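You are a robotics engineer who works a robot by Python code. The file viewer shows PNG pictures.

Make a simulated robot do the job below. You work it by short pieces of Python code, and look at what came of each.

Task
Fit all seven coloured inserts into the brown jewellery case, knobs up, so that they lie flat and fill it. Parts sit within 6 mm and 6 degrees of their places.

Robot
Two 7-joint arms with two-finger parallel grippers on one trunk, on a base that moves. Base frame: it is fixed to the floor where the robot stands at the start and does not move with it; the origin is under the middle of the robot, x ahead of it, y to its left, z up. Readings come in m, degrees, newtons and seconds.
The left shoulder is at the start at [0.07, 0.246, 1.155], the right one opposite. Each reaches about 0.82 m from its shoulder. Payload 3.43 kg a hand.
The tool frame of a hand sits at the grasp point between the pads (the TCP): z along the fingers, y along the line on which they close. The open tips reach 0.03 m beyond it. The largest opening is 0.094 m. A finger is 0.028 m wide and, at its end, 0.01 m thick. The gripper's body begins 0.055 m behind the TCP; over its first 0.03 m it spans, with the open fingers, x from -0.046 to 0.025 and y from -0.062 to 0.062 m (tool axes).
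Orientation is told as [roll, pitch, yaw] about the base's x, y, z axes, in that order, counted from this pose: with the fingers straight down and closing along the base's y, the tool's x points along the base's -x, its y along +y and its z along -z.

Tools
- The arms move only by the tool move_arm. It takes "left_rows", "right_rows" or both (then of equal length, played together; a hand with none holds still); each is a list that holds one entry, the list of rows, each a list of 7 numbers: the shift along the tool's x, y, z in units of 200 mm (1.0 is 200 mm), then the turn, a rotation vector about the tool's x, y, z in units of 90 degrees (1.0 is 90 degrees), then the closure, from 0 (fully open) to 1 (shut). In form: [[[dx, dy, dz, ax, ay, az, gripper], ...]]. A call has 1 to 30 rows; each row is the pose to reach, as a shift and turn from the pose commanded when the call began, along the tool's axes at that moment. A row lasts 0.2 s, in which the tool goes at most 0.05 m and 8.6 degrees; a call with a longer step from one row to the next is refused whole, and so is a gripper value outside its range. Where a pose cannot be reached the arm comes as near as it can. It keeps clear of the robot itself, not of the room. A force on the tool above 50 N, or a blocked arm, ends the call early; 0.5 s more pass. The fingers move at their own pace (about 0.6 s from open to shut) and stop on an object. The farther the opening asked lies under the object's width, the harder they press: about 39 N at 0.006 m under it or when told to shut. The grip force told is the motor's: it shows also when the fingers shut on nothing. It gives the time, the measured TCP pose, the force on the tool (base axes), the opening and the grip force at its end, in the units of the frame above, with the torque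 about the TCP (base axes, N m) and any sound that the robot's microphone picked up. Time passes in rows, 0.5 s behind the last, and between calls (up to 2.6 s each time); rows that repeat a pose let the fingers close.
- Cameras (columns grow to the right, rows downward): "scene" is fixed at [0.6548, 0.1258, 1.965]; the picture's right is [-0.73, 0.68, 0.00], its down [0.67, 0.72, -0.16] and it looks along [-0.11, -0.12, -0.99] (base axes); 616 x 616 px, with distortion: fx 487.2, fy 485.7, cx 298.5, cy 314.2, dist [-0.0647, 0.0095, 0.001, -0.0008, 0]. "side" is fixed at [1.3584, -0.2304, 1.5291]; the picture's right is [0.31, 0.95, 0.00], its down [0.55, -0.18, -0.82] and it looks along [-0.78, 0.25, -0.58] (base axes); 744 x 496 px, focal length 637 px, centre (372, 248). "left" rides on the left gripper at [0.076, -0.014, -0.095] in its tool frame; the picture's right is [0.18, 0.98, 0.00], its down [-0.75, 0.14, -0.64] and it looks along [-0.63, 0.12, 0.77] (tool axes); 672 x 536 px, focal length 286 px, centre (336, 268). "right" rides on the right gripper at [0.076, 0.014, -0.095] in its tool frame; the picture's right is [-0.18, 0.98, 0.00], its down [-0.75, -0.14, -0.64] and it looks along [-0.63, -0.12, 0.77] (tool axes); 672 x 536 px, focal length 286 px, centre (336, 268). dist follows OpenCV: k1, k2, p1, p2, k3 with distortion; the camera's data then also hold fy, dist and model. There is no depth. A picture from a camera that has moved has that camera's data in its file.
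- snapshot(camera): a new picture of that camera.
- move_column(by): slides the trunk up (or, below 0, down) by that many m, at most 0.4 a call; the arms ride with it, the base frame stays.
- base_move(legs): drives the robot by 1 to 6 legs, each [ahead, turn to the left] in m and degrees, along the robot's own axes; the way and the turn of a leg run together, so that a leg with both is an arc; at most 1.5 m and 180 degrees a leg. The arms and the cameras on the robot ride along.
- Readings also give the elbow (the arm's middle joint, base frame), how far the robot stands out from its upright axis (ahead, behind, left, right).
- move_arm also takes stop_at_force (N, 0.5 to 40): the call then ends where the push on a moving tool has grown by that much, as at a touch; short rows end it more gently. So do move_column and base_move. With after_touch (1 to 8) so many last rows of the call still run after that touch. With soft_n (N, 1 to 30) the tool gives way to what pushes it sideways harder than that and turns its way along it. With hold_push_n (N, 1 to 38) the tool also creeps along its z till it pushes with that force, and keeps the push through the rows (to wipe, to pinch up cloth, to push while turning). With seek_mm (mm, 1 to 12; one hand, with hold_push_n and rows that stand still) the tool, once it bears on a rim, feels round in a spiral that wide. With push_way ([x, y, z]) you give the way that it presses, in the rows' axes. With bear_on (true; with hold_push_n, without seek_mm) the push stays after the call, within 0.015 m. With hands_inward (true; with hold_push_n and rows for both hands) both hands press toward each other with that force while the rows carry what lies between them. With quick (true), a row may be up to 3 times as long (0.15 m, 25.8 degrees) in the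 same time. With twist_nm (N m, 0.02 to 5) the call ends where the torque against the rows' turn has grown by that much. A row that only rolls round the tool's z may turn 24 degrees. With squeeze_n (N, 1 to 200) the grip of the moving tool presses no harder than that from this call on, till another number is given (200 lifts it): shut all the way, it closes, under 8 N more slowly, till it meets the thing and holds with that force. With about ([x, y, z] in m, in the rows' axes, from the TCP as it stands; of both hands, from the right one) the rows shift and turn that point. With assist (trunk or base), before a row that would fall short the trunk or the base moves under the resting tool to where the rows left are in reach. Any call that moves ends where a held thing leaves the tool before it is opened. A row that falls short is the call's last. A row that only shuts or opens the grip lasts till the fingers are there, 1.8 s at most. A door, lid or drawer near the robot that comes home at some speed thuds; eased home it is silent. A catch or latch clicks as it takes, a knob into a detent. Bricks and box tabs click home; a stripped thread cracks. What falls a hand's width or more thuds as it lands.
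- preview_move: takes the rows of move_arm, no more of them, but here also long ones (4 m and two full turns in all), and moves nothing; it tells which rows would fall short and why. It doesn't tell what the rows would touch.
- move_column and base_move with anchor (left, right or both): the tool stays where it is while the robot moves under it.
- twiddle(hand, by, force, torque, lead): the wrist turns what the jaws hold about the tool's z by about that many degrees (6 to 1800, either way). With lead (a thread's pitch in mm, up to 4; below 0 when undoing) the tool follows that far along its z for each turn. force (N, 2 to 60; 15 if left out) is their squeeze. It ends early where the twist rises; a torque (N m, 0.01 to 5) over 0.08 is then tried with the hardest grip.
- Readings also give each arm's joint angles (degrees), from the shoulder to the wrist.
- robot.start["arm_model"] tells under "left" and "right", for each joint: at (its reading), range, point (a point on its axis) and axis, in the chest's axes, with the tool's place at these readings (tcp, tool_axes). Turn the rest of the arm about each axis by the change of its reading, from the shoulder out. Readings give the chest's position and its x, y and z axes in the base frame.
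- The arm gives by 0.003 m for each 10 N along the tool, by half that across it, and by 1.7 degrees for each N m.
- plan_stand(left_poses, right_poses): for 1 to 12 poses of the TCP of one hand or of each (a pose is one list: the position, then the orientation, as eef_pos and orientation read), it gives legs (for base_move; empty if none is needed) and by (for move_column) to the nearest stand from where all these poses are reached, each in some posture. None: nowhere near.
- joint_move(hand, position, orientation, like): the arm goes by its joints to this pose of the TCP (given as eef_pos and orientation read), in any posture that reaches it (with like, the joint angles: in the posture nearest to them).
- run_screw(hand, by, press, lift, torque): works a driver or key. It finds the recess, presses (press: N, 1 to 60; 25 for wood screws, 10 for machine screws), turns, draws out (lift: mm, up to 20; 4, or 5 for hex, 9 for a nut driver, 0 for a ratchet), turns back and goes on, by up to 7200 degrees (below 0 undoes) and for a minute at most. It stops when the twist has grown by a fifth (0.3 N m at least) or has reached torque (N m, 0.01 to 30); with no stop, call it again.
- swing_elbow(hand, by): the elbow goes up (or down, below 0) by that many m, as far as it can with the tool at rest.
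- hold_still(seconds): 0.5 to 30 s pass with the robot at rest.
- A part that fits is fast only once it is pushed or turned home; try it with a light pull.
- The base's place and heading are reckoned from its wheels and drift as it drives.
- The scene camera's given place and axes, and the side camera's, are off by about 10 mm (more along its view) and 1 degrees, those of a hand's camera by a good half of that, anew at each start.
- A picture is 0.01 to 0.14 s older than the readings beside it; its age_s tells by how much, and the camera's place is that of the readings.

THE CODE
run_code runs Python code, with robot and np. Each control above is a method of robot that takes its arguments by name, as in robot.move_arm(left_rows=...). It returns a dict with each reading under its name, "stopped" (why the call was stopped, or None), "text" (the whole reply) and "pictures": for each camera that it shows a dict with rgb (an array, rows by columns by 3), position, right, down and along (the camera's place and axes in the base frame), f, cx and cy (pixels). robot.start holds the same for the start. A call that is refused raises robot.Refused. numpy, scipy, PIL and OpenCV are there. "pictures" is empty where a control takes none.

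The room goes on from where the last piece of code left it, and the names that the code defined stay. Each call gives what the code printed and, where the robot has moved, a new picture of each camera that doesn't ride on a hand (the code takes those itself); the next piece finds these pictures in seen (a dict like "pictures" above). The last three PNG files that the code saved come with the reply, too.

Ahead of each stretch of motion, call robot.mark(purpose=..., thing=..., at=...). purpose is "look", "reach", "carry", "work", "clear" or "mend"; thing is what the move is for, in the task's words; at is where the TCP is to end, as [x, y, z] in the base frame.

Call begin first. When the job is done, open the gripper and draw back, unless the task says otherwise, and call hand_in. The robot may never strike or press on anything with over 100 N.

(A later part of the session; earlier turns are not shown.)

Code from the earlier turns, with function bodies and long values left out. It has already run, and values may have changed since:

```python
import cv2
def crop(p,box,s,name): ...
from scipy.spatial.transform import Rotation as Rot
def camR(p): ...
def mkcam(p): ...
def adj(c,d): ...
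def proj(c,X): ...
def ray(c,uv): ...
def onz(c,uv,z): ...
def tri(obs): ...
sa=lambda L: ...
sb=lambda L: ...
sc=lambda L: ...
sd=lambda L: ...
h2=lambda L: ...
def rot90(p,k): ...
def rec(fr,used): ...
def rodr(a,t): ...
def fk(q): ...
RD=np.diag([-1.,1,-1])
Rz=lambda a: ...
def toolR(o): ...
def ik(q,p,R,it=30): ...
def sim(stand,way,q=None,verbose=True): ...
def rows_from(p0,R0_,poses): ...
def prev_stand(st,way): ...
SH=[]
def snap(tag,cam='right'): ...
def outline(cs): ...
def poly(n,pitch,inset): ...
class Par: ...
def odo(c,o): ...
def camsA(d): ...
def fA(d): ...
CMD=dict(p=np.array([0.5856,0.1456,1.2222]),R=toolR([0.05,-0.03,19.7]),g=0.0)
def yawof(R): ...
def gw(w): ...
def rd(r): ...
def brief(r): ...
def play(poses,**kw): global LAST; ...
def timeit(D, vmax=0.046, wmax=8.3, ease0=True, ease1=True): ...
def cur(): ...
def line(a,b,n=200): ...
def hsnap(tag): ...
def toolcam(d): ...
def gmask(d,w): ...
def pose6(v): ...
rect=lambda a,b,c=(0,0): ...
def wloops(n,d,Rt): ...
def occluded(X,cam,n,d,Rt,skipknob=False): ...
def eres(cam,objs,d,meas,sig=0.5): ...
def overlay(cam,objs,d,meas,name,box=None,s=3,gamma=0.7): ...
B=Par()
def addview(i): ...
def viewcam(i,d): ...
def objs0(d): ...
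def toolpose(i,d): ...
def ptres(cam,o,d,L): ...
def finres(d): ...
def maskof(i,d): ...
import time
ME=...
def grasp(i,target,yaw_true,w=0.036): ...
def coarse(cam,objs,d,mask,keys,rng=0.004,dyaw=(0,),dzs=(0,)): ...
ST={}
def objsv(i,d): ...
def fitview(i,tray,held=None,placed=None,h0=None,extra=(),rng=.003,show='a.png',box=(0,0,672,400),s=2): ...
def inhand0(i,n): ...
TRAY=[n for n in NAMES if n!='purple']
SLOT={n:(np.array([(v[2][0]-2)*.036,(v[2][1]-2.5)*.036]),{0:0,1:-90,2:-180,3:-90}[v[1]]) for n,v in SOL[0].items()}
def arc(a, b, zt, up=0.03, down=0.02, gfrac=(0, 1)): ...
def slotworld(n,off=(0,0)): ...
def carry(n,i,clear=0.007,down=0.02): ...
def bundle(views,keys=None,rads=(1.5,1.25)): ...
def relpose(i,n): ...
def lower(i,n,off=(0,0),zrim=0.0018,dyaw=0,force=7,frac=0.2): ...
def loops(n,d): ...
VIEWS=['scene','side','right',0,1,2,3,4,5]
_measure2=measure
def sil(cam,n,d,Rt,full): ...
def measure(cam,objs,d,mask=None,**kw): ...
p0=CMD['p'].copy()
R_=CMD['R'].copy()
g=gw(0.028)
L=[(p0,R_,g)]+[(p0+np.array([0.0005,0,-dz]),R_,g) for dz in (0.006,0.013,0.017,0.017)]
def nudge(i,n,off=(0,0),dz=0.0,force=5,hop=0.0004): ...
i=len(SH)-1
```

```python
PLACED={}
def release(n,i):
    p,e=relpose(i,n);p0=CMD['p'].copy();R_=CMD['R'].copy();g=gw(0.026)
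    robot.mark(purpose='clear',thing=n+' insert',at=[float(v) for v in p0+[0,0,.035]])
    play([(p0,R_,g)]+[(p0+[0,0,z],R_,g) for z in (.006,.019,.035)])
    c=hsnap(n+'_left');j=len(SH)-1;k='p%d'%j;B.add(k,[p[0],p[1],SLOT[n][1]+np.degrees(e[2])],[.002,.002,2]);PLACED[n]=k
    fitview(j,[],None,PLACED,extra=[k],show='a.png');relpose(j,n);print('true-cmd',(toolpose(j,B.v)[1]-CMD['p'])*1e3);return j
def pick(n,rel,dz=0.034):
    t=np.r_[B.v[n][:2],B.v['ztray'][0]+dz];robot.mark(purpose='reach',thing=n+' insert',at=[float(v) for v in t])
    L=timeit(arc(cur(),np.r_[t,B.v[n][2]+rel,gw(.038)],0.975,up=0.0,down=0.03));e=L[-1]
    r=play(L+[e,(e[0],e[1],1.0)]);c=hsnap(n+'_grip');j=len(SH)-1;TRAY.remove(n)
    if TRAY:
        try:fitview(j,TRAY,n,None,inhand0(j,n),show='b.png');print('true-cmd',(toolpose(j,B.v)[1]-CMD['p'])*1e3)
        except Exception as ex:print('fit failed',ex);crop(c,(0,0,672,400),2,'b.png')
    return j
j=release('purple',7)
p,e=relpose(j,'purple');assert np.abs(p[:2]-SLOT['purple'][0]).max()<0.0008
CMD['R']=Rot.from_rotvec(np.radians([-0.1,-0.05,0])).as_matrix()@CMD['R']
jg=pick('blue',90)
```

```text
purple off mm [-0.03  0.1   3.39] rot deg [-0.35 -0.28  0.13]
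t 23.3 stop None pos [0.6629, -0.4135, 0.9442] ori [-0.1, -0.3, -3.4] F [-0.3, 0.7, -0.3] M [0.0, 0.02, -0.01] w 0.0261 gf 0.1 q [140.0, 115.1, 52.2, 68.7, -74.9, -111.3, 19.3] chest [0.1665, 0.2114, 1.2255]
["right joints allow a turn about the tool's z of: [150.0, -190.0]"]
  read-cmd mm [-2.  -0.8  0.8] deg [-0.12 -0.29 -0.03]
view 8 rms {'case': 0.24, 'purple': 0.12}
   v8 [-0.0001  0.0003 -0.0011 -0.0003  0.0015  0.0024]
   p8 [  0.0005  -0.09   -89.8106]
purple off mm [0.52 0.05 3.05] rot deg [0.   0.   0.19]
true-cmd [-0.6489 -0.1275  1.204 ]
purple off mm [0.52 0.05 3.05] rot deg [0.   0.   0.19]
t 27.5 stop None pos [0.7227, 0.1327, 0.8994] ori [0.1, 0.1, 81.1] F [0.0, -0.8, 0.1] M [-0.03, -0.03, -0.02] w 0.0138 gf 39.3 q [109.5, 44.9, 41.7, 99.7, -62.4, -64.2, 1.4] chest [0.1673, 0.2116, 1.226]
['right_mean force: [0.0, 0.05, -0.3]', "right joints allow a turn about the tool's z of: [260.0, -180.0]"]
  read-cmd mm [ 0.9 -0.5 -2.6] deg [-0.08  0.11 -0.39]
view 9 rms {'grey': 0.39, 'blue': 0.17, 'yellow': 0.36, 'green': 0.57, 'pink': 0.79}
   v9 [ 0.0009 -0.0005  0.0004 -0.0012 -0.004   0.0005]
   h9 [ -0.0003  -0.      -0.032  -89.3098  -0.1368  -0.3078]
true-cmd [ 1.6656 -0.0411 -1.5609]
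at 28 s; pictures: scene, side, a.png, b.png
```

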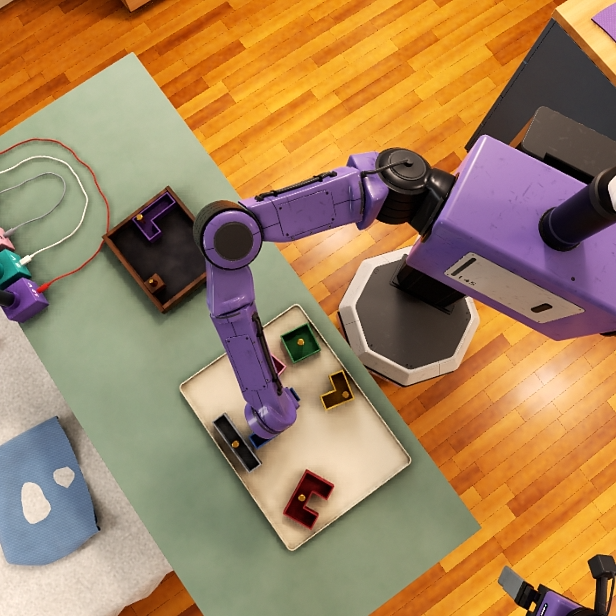

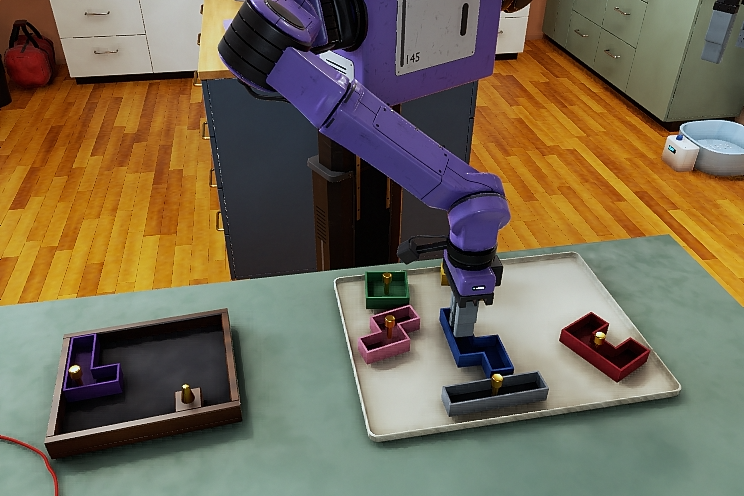

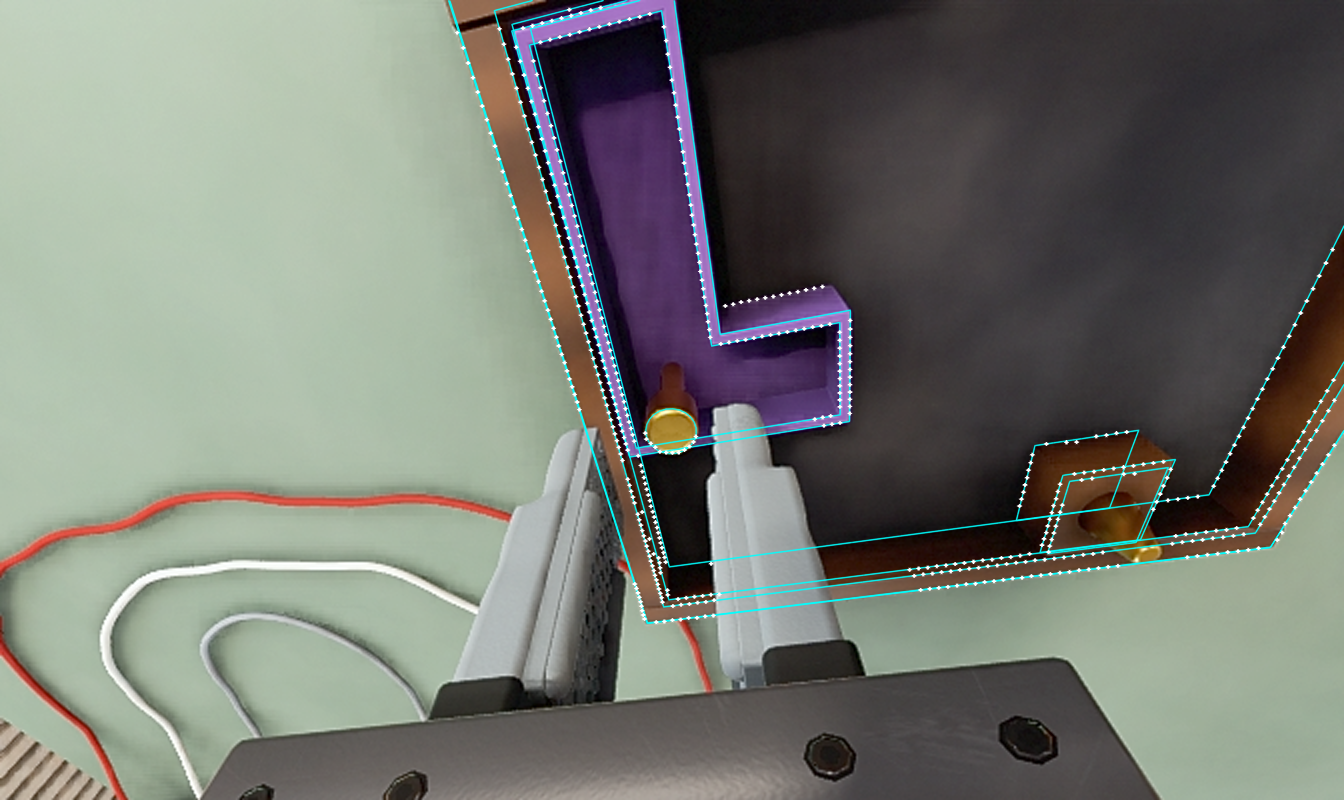

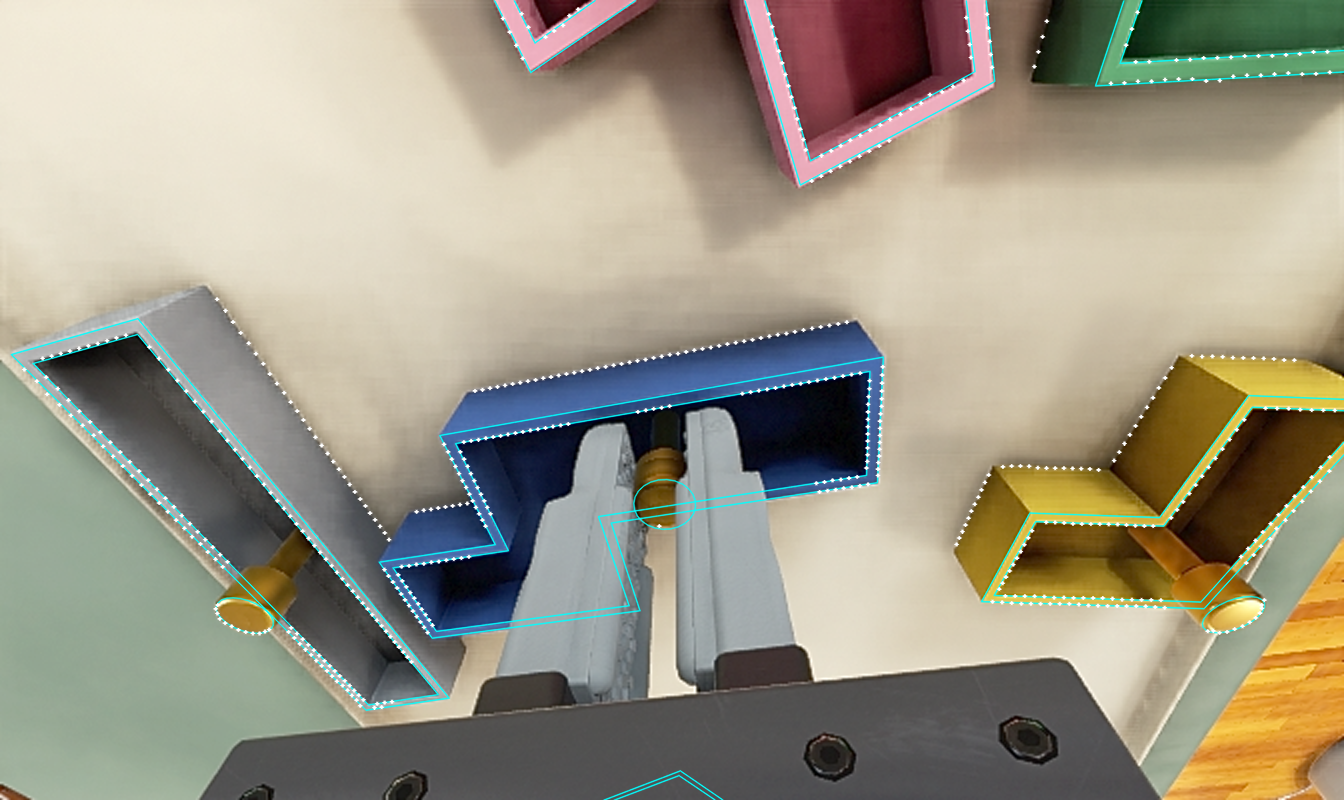

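```python
def over(n,jg,clear=0.008,down=0.02):
    r=carry(n,jg,clear=clear,down=down);c=hsnap(n+'_over');j=len(SH)-1
    if r['stopped']:crop(c,(0,0,672,400),2,'a.png');return j
    fitview(j,[],n,PLACED,B.v['h%d'%jg],show='a.png');relpose(j,n);print('true-cmd',(toolpose(j,B.v)[1]-CMD['p'])*1e3);return j
jo=over('blue',jg)
crop(SH[jo],(0,0,672,400),2,'b.png')
```

```text
t 33.0 stop None pos [0.6653, -0.3418, 0.9345] ori [0.1, 0.4, -93.6] F [-0.3, 0.2, -1.0] M [0.02, -0.04, 0.02] w 0.0138 gf 39.2 q [138.5, 120.5, 50.9, 85.2, -75.0, -113.5, 122.7] chest [0.1673, 0.2114, 1.2264]
["right joints allow a turn about the tool's z of: [50.0, -300.0]"]
  read-cmd mm [-3.4 -1.5 -2.7] deg [ 0.39 -0.12 -0.15]
view 10 rms {'case': 0.31, 'blue': 0.18, 'purple': 0.55}
   v10 [ 0.0009  0.0009 -0.0001  0.001   0.0018  0.0005]
   h10 [ -0.0004  -0.0001  -0.0318 -89.1949  -0.198   -0.106 ]
blue off mm [-1.47  1.16 30.63] rot deg [0.62 0.09 0.16]
true-cmd [-1.406   0.8095 -1.5759]
at 33 s; pictures: scene, side, a.png, b.png
```

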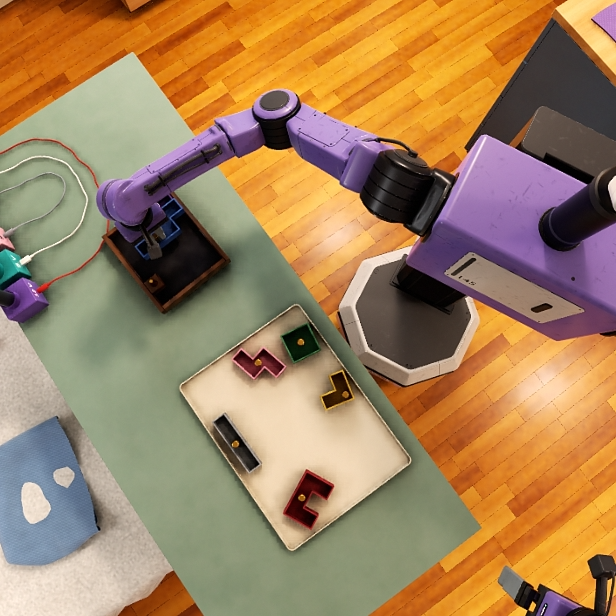

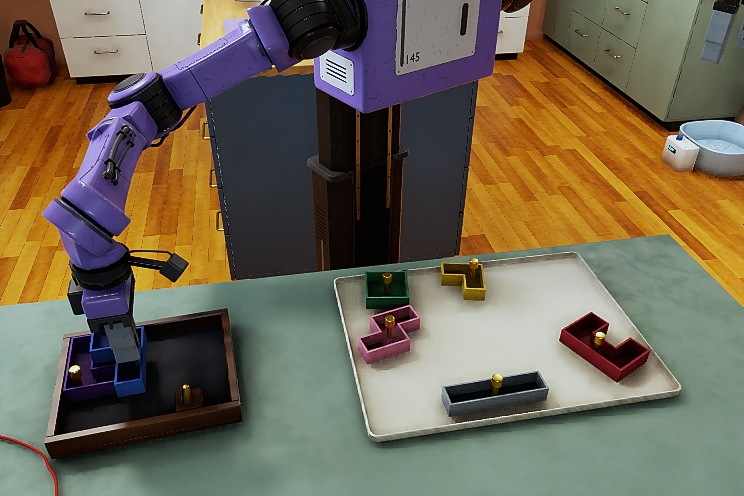

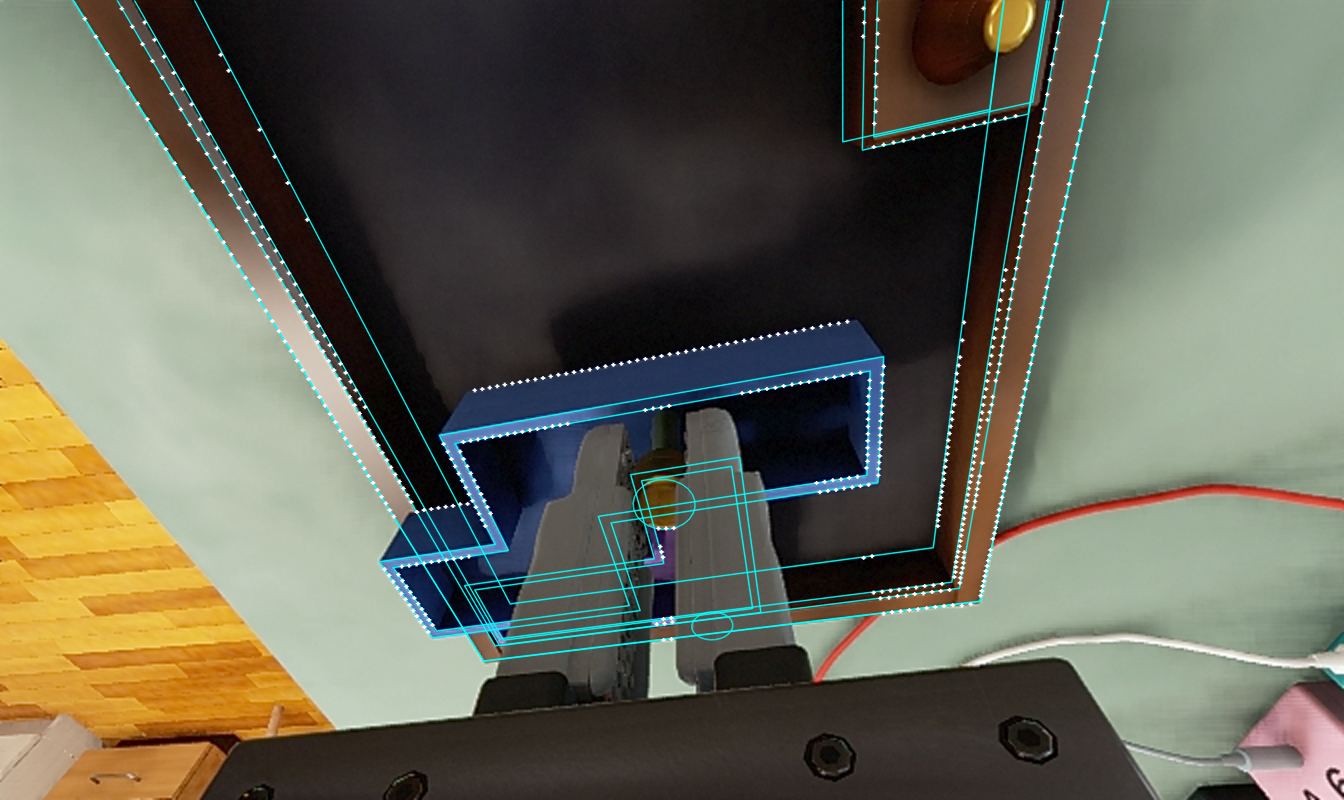

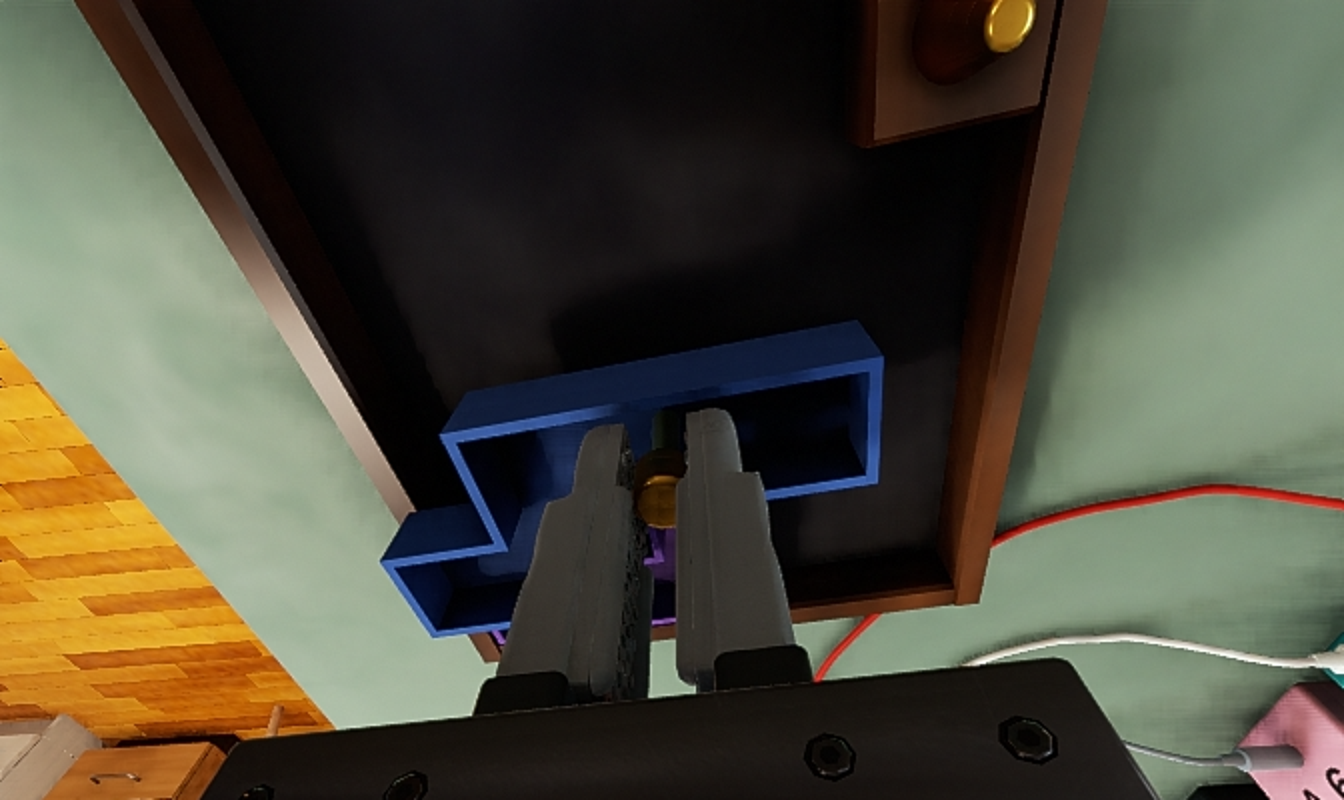

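```python
VIEWS=['scene','side','right',0,1,2,3,4,5,6,7,8,9,10]
t0=time.time();bundle(VIEWS,rads=(2,1.25));print(time.time()-t0)
for k in ('dim','case','cdim','cd2','zin','right','v10','h10','p8','ztray','pink','green','yellow','grey','red'):print(k,B.v[k]*1000,B.sd[k]*1000)
relpose(10,'blue');relpose(7,'purple')
overlay(viewcam(10,B.v),objsv(10,B.v),B.v,ME[10],'a.png',(400,0,580,110),7,0.45)
overlay(viewcam(10,B.v),objsv(10,B.v),B.v,ME[10],'b.png',(160,200,520,350),4,0.45)
```

```text
{'scene': 0.58, 'side': 0.44, 'right': 0.36, 0: 0.47, 1: 0.18, 2: 0.19, 3: 0.2, 4: 0.18, 5: 0.12, 6: 0.11, 7: 0.18, 8: 0.18, 9: 0.3, 10: 0.16}
{'scene': 0.53, 'side': 0.39, 'right': 0.27, 0: 0.34, 1: 0.18, 2: 0.19, 3: 0.2, 4: 0.13, 5: 0.11, 6: 0.1, 7: 0.11, 8: 0.14, 9: 0.28, 10: 0.13}
32.65576529502869
dim [35.9922  0.7158  2.8589 23.8145 19.3674  7.0579] [0.0366 0.0175 0.0143 0.0646 0.1044 0.0735]
case [  668.7036  -322.5108   874.5825 -2823.0968] [ 0.4428  0.3576  1.0265 91.1051]
cdim [ 0.5406 10.2732 32.5748  1.4384  2.123   0.5955 22.0751] [0.1551 0.1166 0.842  0.107  0.1302 0.1189 0.1393]
cd2 [0.3298 0.0267 1.457 ] [0.1262 0.1325 0.1433]
zin [1.9918] [0.2368]
right [  1.791   -2.2625   1.2764   8.6989   1.1898 -10.693 ] [0.2297 0.6343 0.8303 0.9103 1.0877 1.1341]
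v10 [-0.271   0.22    0.0699 -0.2794  0.2143  0.7235] [0.5412 0.4945 0.3226 1.2234 1.6414 1.2281]
h10 [    -0.8214     -0.0197    -31.6853 -89223.8578   -165.6612   -137.6883] [  0.4102   0.2132   0.9654 110.6509 164.4438 148.3744]
p8 [     0.6428    -89.5399 -89872.0055] [ 0.1413  0.1459 56.3407]
ztray [868.1577] [1.0293]
pink [ 686.588    31.3138 6604.146 ] [  0.4494   0.4291 105.8801]
green [   584.9737     61.7795 -16573.2699] [  0.4402   0.4229 172.201 ]
yellow [   590.8548    215.8157 -20883.165 ] [  0.4476   0.4359 130.0951]
grey [  843.2718   131.4262 -5436.6215] [  0.5021   0.506  108.1724]
red [  813.2844   314.1368 18471.7806] [  0.5252   0.5346 102.1457]
blue off mm [-1.65  1.24 29.58] rot deg [0.52 0.03 0.21]
purple off mm [0.49 0.52 2.39] rot deg [-0.34 -0.35  0.16]
at 33 s; pictures: a.png, b.png
```

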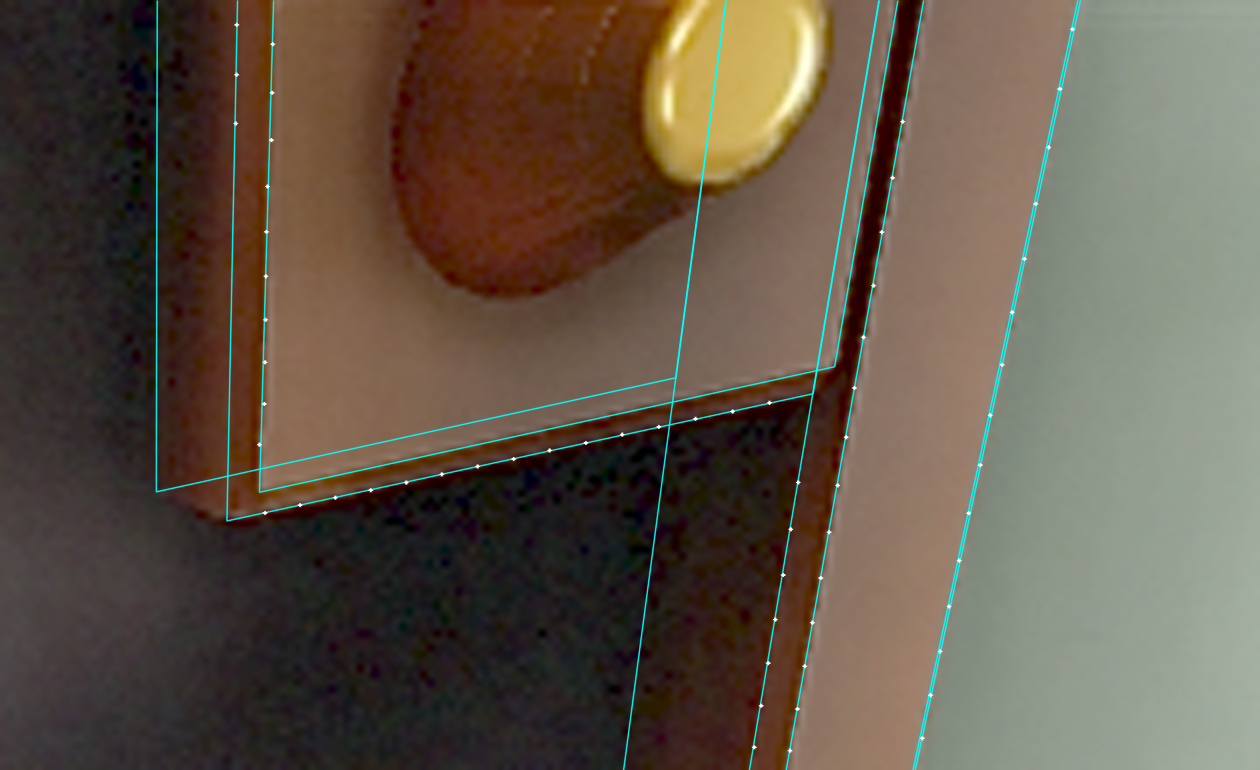

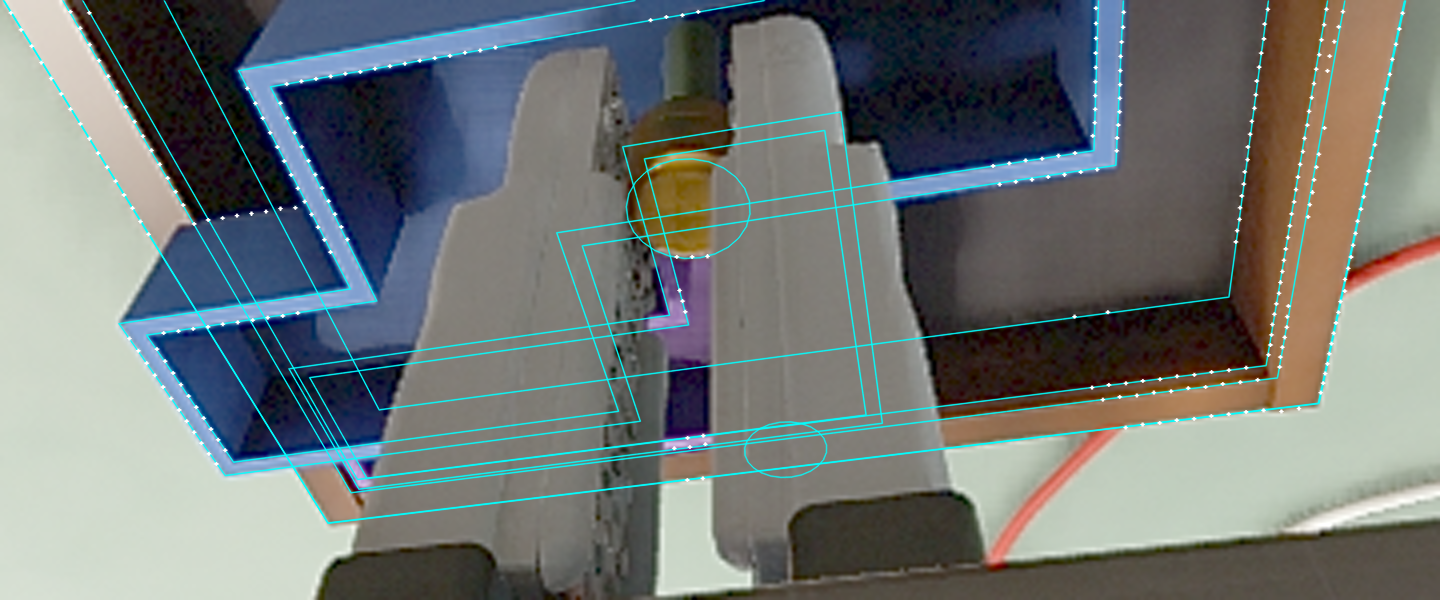

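```python
def lower(i,n,entry=(0,0),final=None,zrim=0.0019,dyaw=0,force=6,tilt=0.7):
    final=entry if final is None else final
    p,e=relpose(i,n);Rc=Rz(B.v['case'][3]);rv=Rc@np.r_[-e[:2]*tilt,np.radians(dyaw)-e[2]];dR=Rot.from_rotvec(rv).as_matrix()
    R_,p_=toolpose(i,B.v);t=objsv(i,B.v)[n][1][1];comp=(np.eye(3)-dR)@(t-p_)
    z1=min(p[2]-0.0005,max(0.0290,p[2]-0.004));z2=0.0265;k=int(np.ceil((z2-zrim)/0.0049));zs=[z1,z2]+list(np.linspace(z2,zrim,k+1)[1:]);L=[]
    for z in zs:
        u=np.clip((0.018-z)/0.011,0,1);off=np.array(entry)*(1-u)+np.array(final)*u
        L.append((CMD['p']+Rc@(np.r_[SLOT[n][0]+off*1e-3,z]-p)+comp,dR@CMD['R'],1.0))
    r=play(L,stop_at_force=force);c=hsnap(n+'_down');j=len(SH)-1
    fitview(j,[],n,PLACED,B.v['h%d'%i],show='a.png');relpose(j,n);print('true-cmd',(toolpose(j,B.v)[1]-CMD['p'])*1e3);return j
jd=lower(10,'blue',entry=(0.2,1.0),final=(0,0.15))
```

```text
blue off mm [-1.65  1.24 29.58] rot deg [0.52 0.03 0.21]
t 35.1 stop None pos [0.6679, -0.3418, 0.9091] ori [0.2, -0.2, -93.9] F [-0.5, -0.2, -0.6] M [-0.01, -0.06, -0.03] w 0.0138 gf 39.2 q [139.5, 119.9, 46.2, 83.1, -78.4, -107.4, 120.3] chest [0.1674, 0.2113, 1.2264]
["right joints allow a turn about the tool's z of: [50.0, -290.0]"]
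  read-cmd mm [-2.4 -0.5 -0.5] deg [ 0.16 -0.18 -0.24]
view 11 rms {'case': 0.09, 'blue': 0.16, 'purple': 0.27}
   v11 [-0.0008  0.0005  0.0002 -0.0005  0.0002  0.0008]
   h11 [ -0.0008  -0.      -0.0317 -89.1923   0.1181  -0.0831]
blue off mm [2.11 0.93 3.76] rot deg [-0.4  -0.11 -0.24]
true-cmd [-0.4123  1.0075  0.5098]
at 35 s; pictures: scene, side, a.png
```

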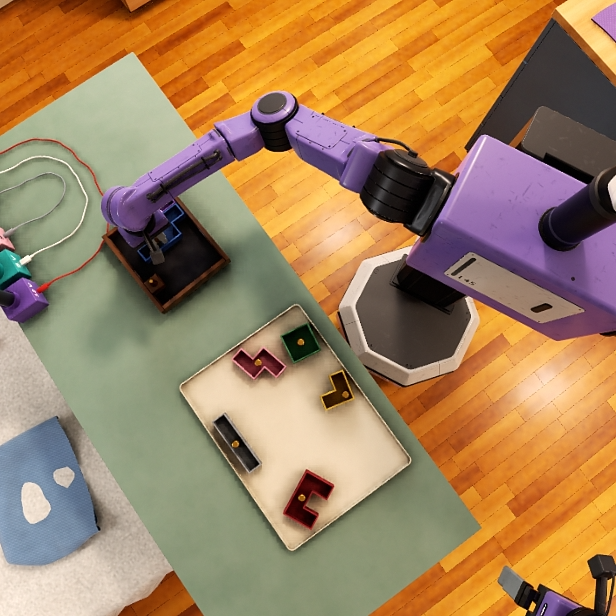

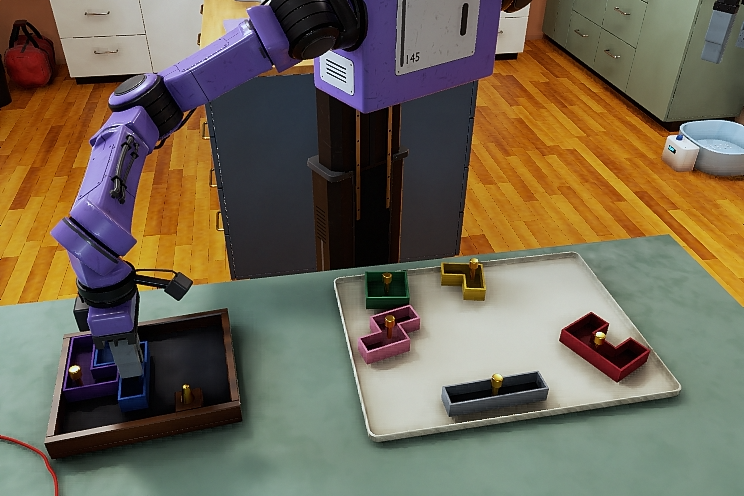

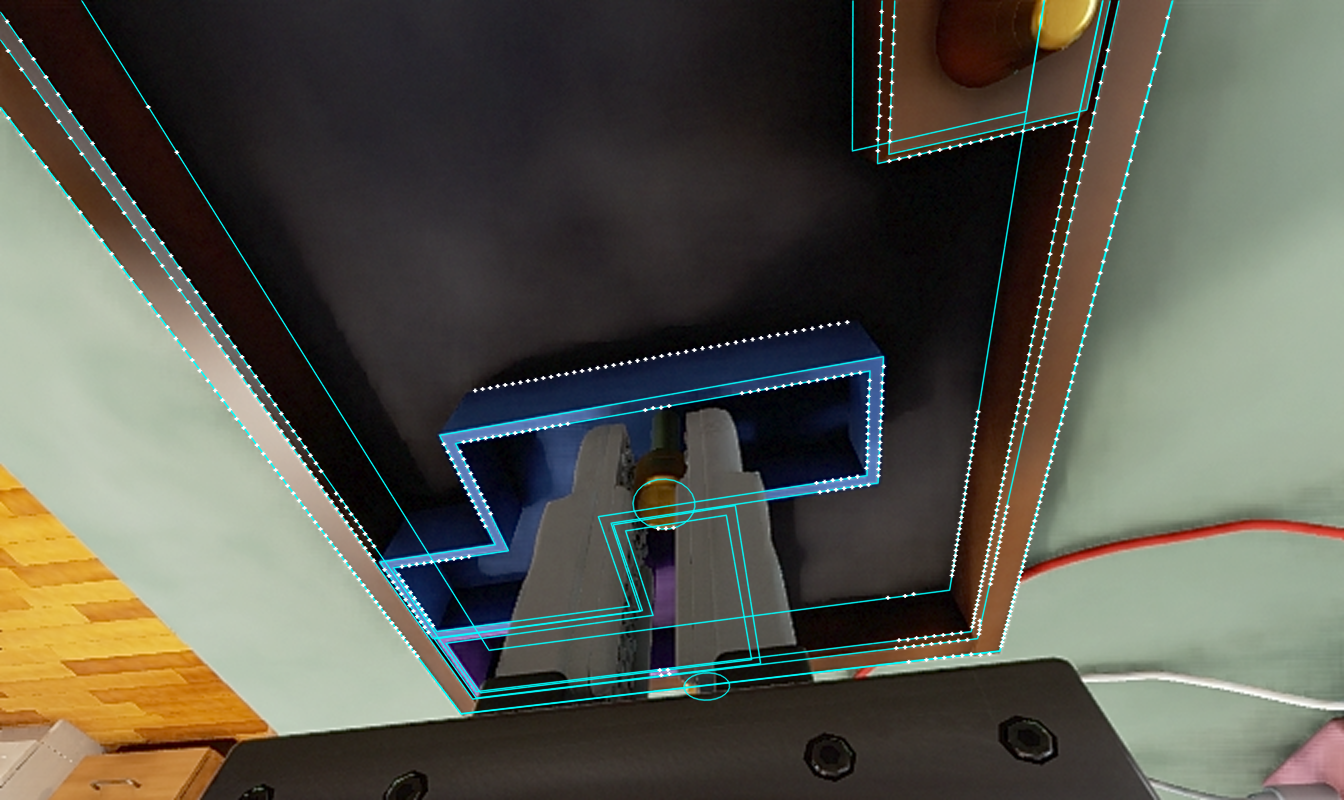

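```python
def relook(n,i,show='a.png'):
    c=hsnap(n+'_rest');j=len(SH)-1;fitview(j,[],n,PLACED,B.v['h%d'%i],show=show);relpose(j,n);print('true-cmd',(toolpose(j,B.v)[1]-CMD['p'])*1e3);return j
jd=relook('blue',jd,None)
for i in range(len(SH)):
    R_,p_=toolpose(i,B.v);print(i,SH[i]['tag'],np.round((p_-SH[i]['cp'])*1e3,1),np.round(np.degrees(Rot.from_matrix(R_@SH[i]['cR'].T).as_rotvec()),2))
```

```text
view 12 rms {'case': 0.09, 'blue': 0.16, 'purple': 0.27}
   v12 [-0.0008  0.0005  0.0002 -0.0005  0.0001  0.0008]
   h12 [ -0.0008  -0.      -0.0317 -89.1893   0.1268  -0.0777]
blue off mm [2.11 0.93 3.76] rot deg [-0.41 -0.12 -0.24]
true-cmd [-0.4145  1.0087  0.5116]
0 stand [1.2 0.1 0.1] [ 0.02  0.09 -0.  ]
1 mid [-1.8  0.7  1.9] [-0.08  0.11 -0.03]
2 purple_hover [-0.5 -1.8  1.5] [0.27 0.07 0.21]
3 purple_grip [ 1.8 -0.3 -0.4] [ 0.24 -0.   -0.19]
4 purple_over [-0.5 -1.1  0.8] [-0.01 -0.07  0.05]
5 purple_down [0.4 0.6 1.6] [ 0.01  0.05 -0.15]
6 purple_regrip [-0.6  0.5  0.8] [-0.14  0.07 -0.17]
7 purple_set [-0.3  0.9  0.6] [-0.11  0.02 -0.04]
8 purple_left [-1.1 -0.2  1.5] [-0.08 -0.07 -0.03]
9 blue_grip [ 1.5  0.  -1.8] [-0.01  0.09 -0.23]
10 blue_over [-2.5  0.1 -1.4] [ 0.35 -0.12  0.06]
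11 blue_down [-0.4  1.   0.5] [ 0.08 -0.18 -0.21]
12 blue_rest [-0.4  1.   0.5] [ 0.08 -0.18 -0.21]
at 35 s; pictures: none, as the robot has not moved
```

```python
def settle(n,i,off=(0,0)):
    p,e=relpose(i,n);nudge(i,n,off=off,dz=0.0020-p[2],hop=0.0002);return relook(n,i)
jd=settle('blue',jd,(-0.1,0.1))
```

```text
blue off mm [2.11 0.93 3.76] rot deg [-0.41 -0.12 -0.24]
blue off mm [2.11 0.93 3.76] rot deg [-0.41 -0.12 -0.24]
t 35.9 stop None pos [0.6669, -0.3412, 0.9084] ori [0.2, -0.3, -93.4] F [-0.4, 1.5, -0.2] M [0.02, 0.03, -0.02] w 0.0138 gf 39.5 q [140.4, 120.9, 46.3, 83.2, -79.0, -108.3, 119.7] chest [0.1673, 0.2113, 1.2261]
["right joints allow a turn about the tool's z of: [50.0, -290.0]"]
  read-cmd mm [-1.1  0.8  0.6] deg [ 0.06 -0.18  0.02]
view 13 rms {'case': 0.07, 'blue': 0.16, 'purple': 0.25}
   v13 [-0.0004  0.0003  0.0003 -0.0004 -0.0004 -0.0004]
   h13 [ -0.0008  -0.0001  -0.0317 -89.1435   0.1466  -0.0052]
blue off mm [ 0.04 -0.32  2.47] rot deg [-0.43 -0.24  0.28]
true-cmd [-0.2977  0.5895  0.9782]
at 36 s; pictures: scene, side, a.png
```

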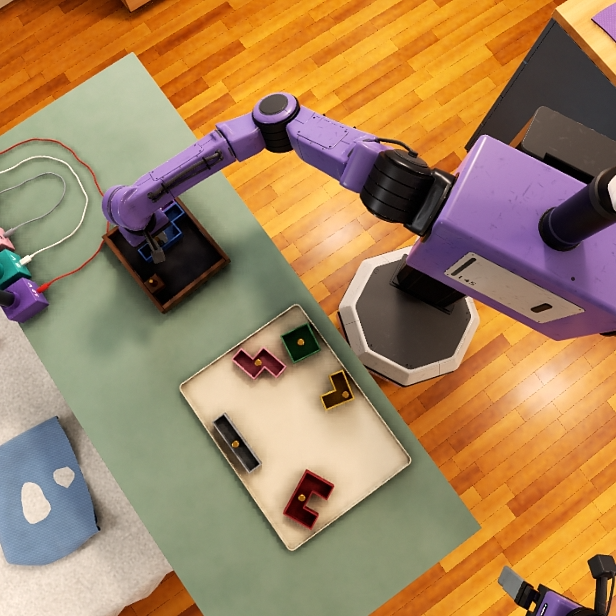

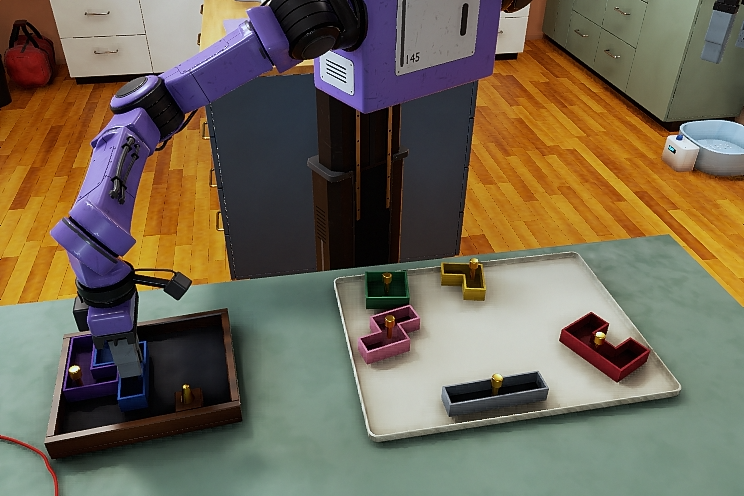

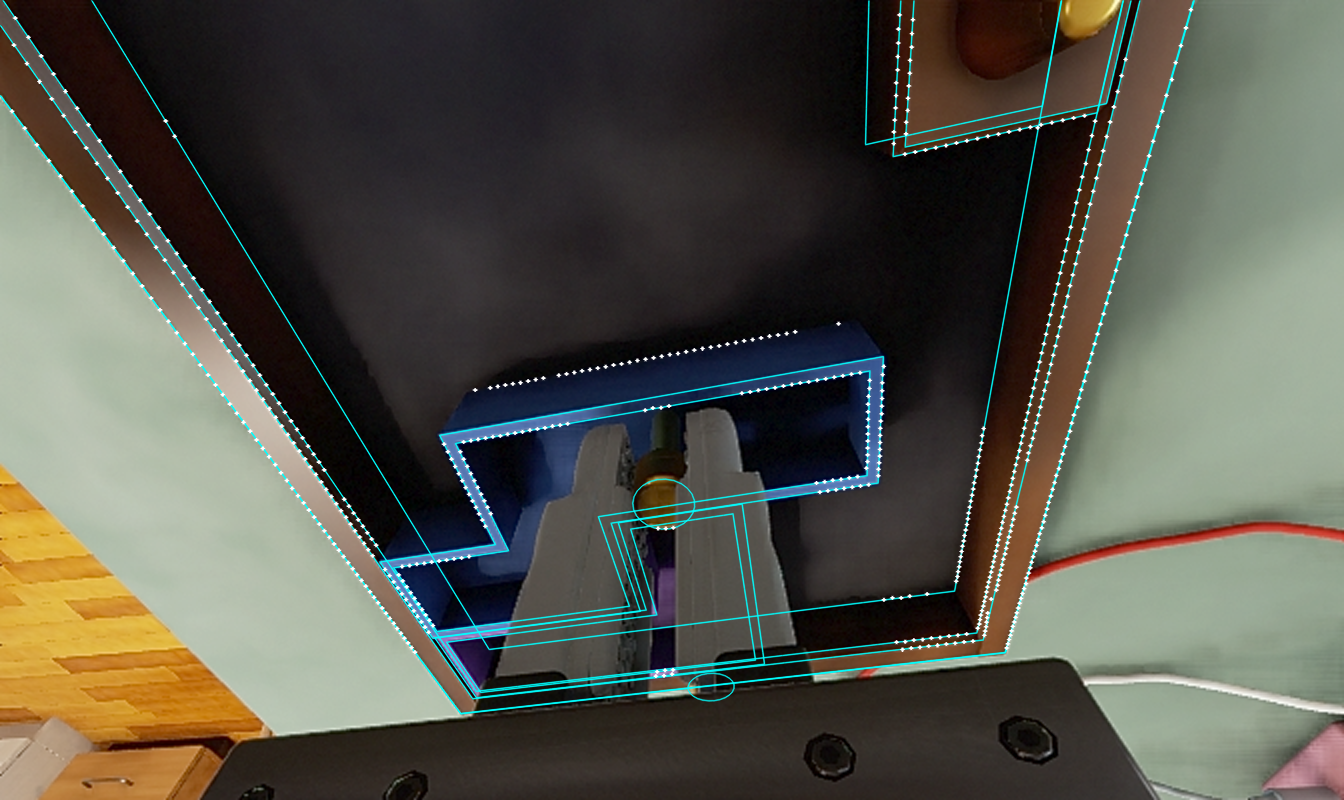

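```python
j=release('blue',jd)
p,e=relpose(j,'blue');assert np.abs(p[:2]-SLOT['blue'][0]).max()<0.0009
jg=pick('yellow',0,dz=0.0345)
```

```text
blue off mm [ 0.04 -0.32  2.47] rot deg [-0.43 -0.24  0.28]
t 37.5 stop None pos [0.6687, -0.3401, 0.9416] ori [0.3, -0.3, -93.4] F [0.7, -0.1, -0.1] M [0.0, 0.03, 0.02] w 0.0264 gf 0.0 q [137.0, 119.0, 51.8, 85.2, -74.3, -113.3, 123.2] chest [0.1672, 0.2115, 1.2261]
["right joints allow a turn about the tool's z of: [50.0, -300.0]"]
  read-cmd mm [ 0.7  1.9 -1.2] deg [ 0.05 -0.28  0.02]
view 14 rms {'case': 0.13, 'blue': 0.23, 'purple': 0.23}
   v14 [-0.0011  0.0005  0.0003 -0.0005 -0.0021  0.0006]
   p14 [  -0.       -0.0185 -179.819 ]
blue off mm [-0.   -0.48  1.99] rot deg [0.   0.   0.18]
true-cmd [1.3323 1.5117 0.7683]
blue off mm [-0.   -0.48  1.99] rot deg [0.   0.   0.18]
t 41.9 stop None pos [0.5905, 0.2177, 0.9031] ori [0.0, 0.0, -21.0] F [-0.9, 0.3, 0.0] M [0.0, 0.06, 0.02] w 0.0136 gf 39.5 q [108.1, 35.5, 47.3, 117.9, -73.5, -64.8, 135.4] chest [0.1671, 0.2117, 1.2262]
['right_mean force: [0.09, 0.29, -0.13]', "right joints allow a turn about the tool's z of: [120.0, -310.0]"]
  read-cmd mm [-0.4  1.9  0.4] deg [ 0.    0.   -0.12]
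view 15 rms {'pink': 0.08, 'red': 0.19, 'yellow': 0.15, 'green': 0.23}
   v15 [ 0.0007  0.0003  0.0002 -0.0024 -0.001   0.0001]
   h15 [-0.0002  0.     -0.0345 -0.2233 -1.8853  0.4298]
true-cmd [1.7187 2.1875 1.2741]
at 42 s; pictures: scene, side, a.png, b.png
```

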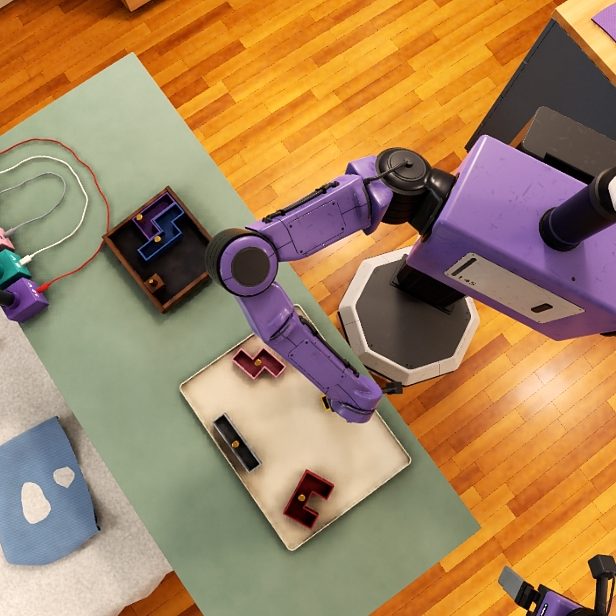

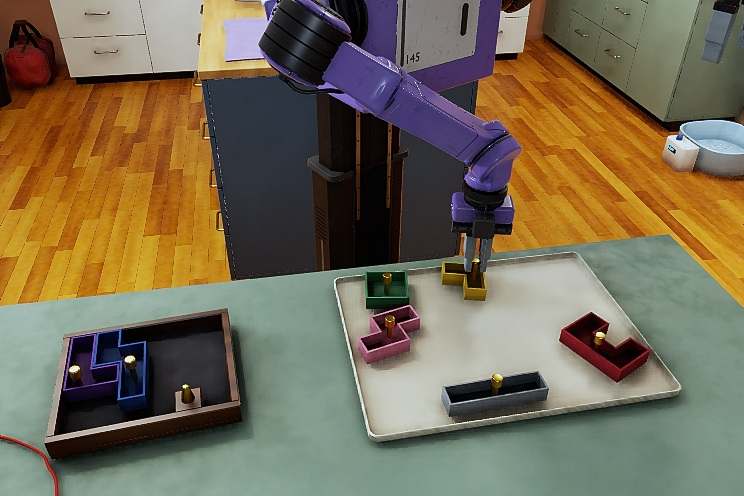

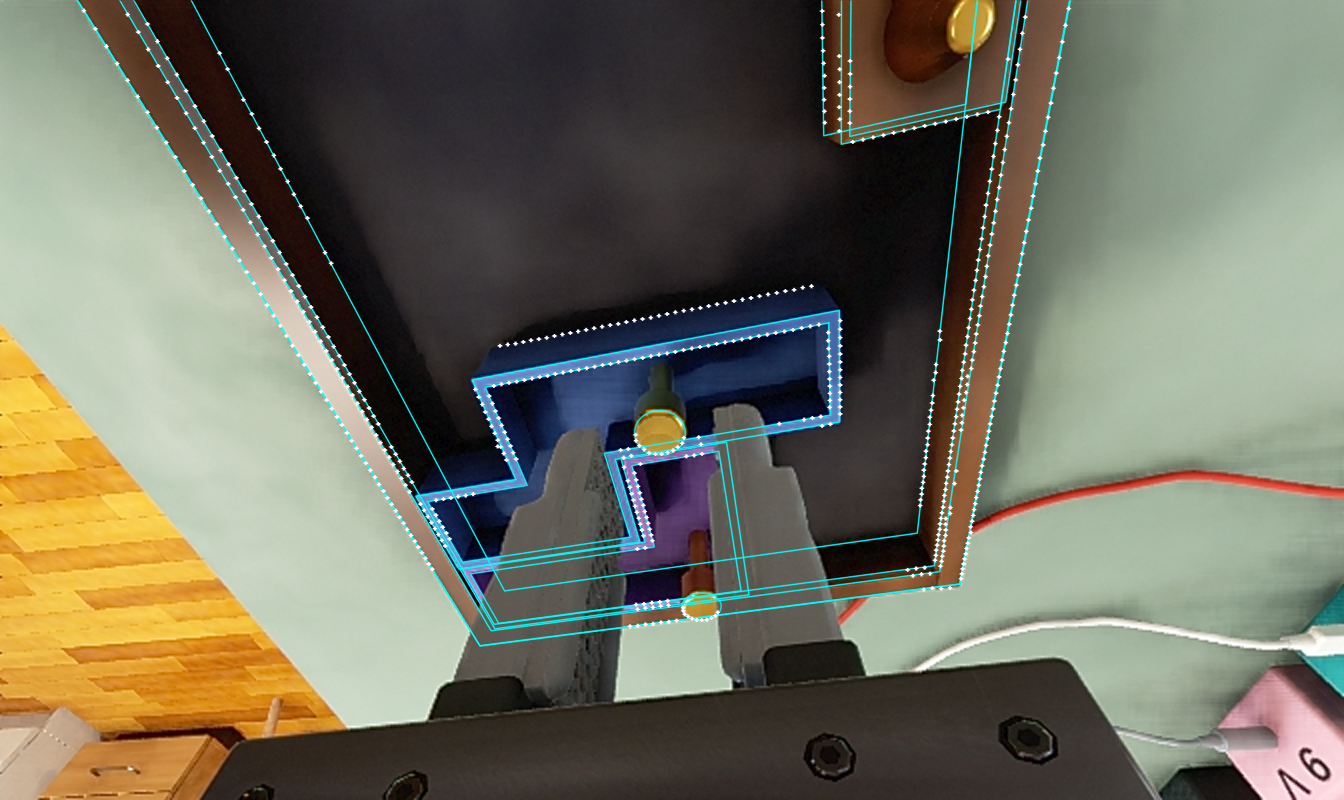

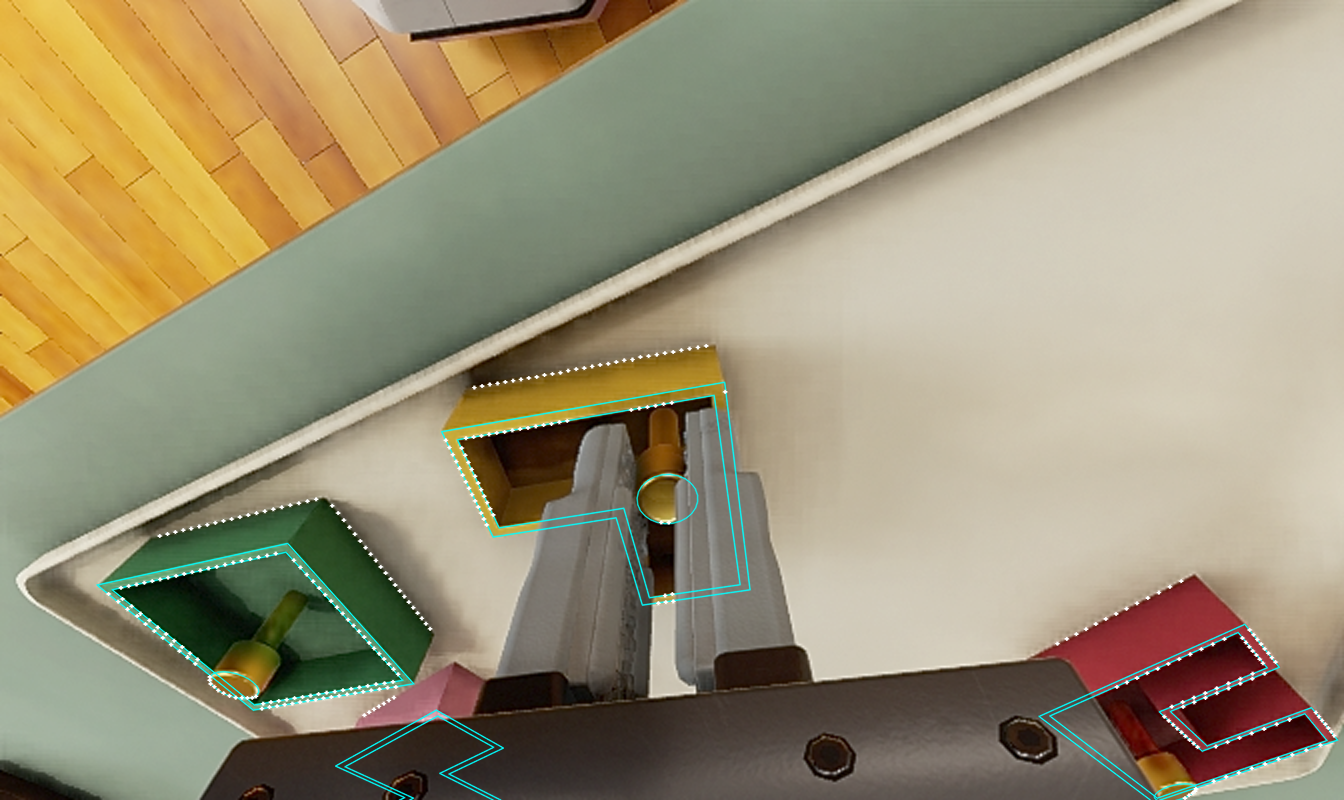

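```python
OFFC=np.array([-0.0003,0.0008,0.0005])
def carry(n,i,clear=0.007,down=0.02):
    h=B.v['h%d'%i];xy,ya=slotworld(n,np.array(ENTRY[n])*1e-3);yw=ya-h[3];p=np.r_[xy,B.v['case'][2]+0.024+clear]-Rz(yw)@h[:3]-OFFC
    robot.mark(purpose='carry',thing=n+' insert',at=[float(p[0]),float(p[1]),float(p[2]-clear-0.022)])
    L=timeit(arc(cur(),np.r_[p+[0,0,.0045],yw,1.0],0.985,up=0.05,down=down));e=L[-1]
    return play(L+[(p+[0,0,.0015],e[1],1.),(p,e[1],1.)])
ENTRY=dict(yellow=(0.4,0.3),green=(0.7,-0.6),pink=(-0.5,0.4),red=(-1.0,0.1),grey=(-0.5,0.3))
jo=over('yellow',jg,clear=0.007,down=0.018)
crop(SH[jo],(180,140,440,340),5,'b.png')
```

```text
t 46.2 stop None pos [0.7399, -0.3096, 0.939] ori [-0.1, 0.0, -92.7] F [-0.4, 0.4, 0.0] M [-0.03, 0.01, -0.01] w 0.0135 gf 38.5 q [145.0, 100.3, 29.2, 73.4, -66.4, -98.1, 120.7] chest [0.1668, 0.21, 1.2258]
["right joints allow a turn about the tool's z of: [50.0, -290.0]"]
  read-cmd mm [-2.3 -0.8 -0.6] deg [ 0.   0.1 -0.1]
view 16 rms {'case': 0.19, 'blue': 0.25, 'purple': 0.31, 'yellow': 0.25}
   v16 [-0.0003  0.0006  0.0003  0.0003 -0.002   0.0008]
   h16 [-0.0003  0.0002 -0.0344 -0.4353 -2.1325  0.4935]
yellow off mm [ 0.66 -0.93 30.81] rot deg [ 0.61  2.08 -0.48]
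true-cmd [-0.3436 -0.5431  0.1577]
at 46 s; pictures: scene, side, a.png, b.png
```

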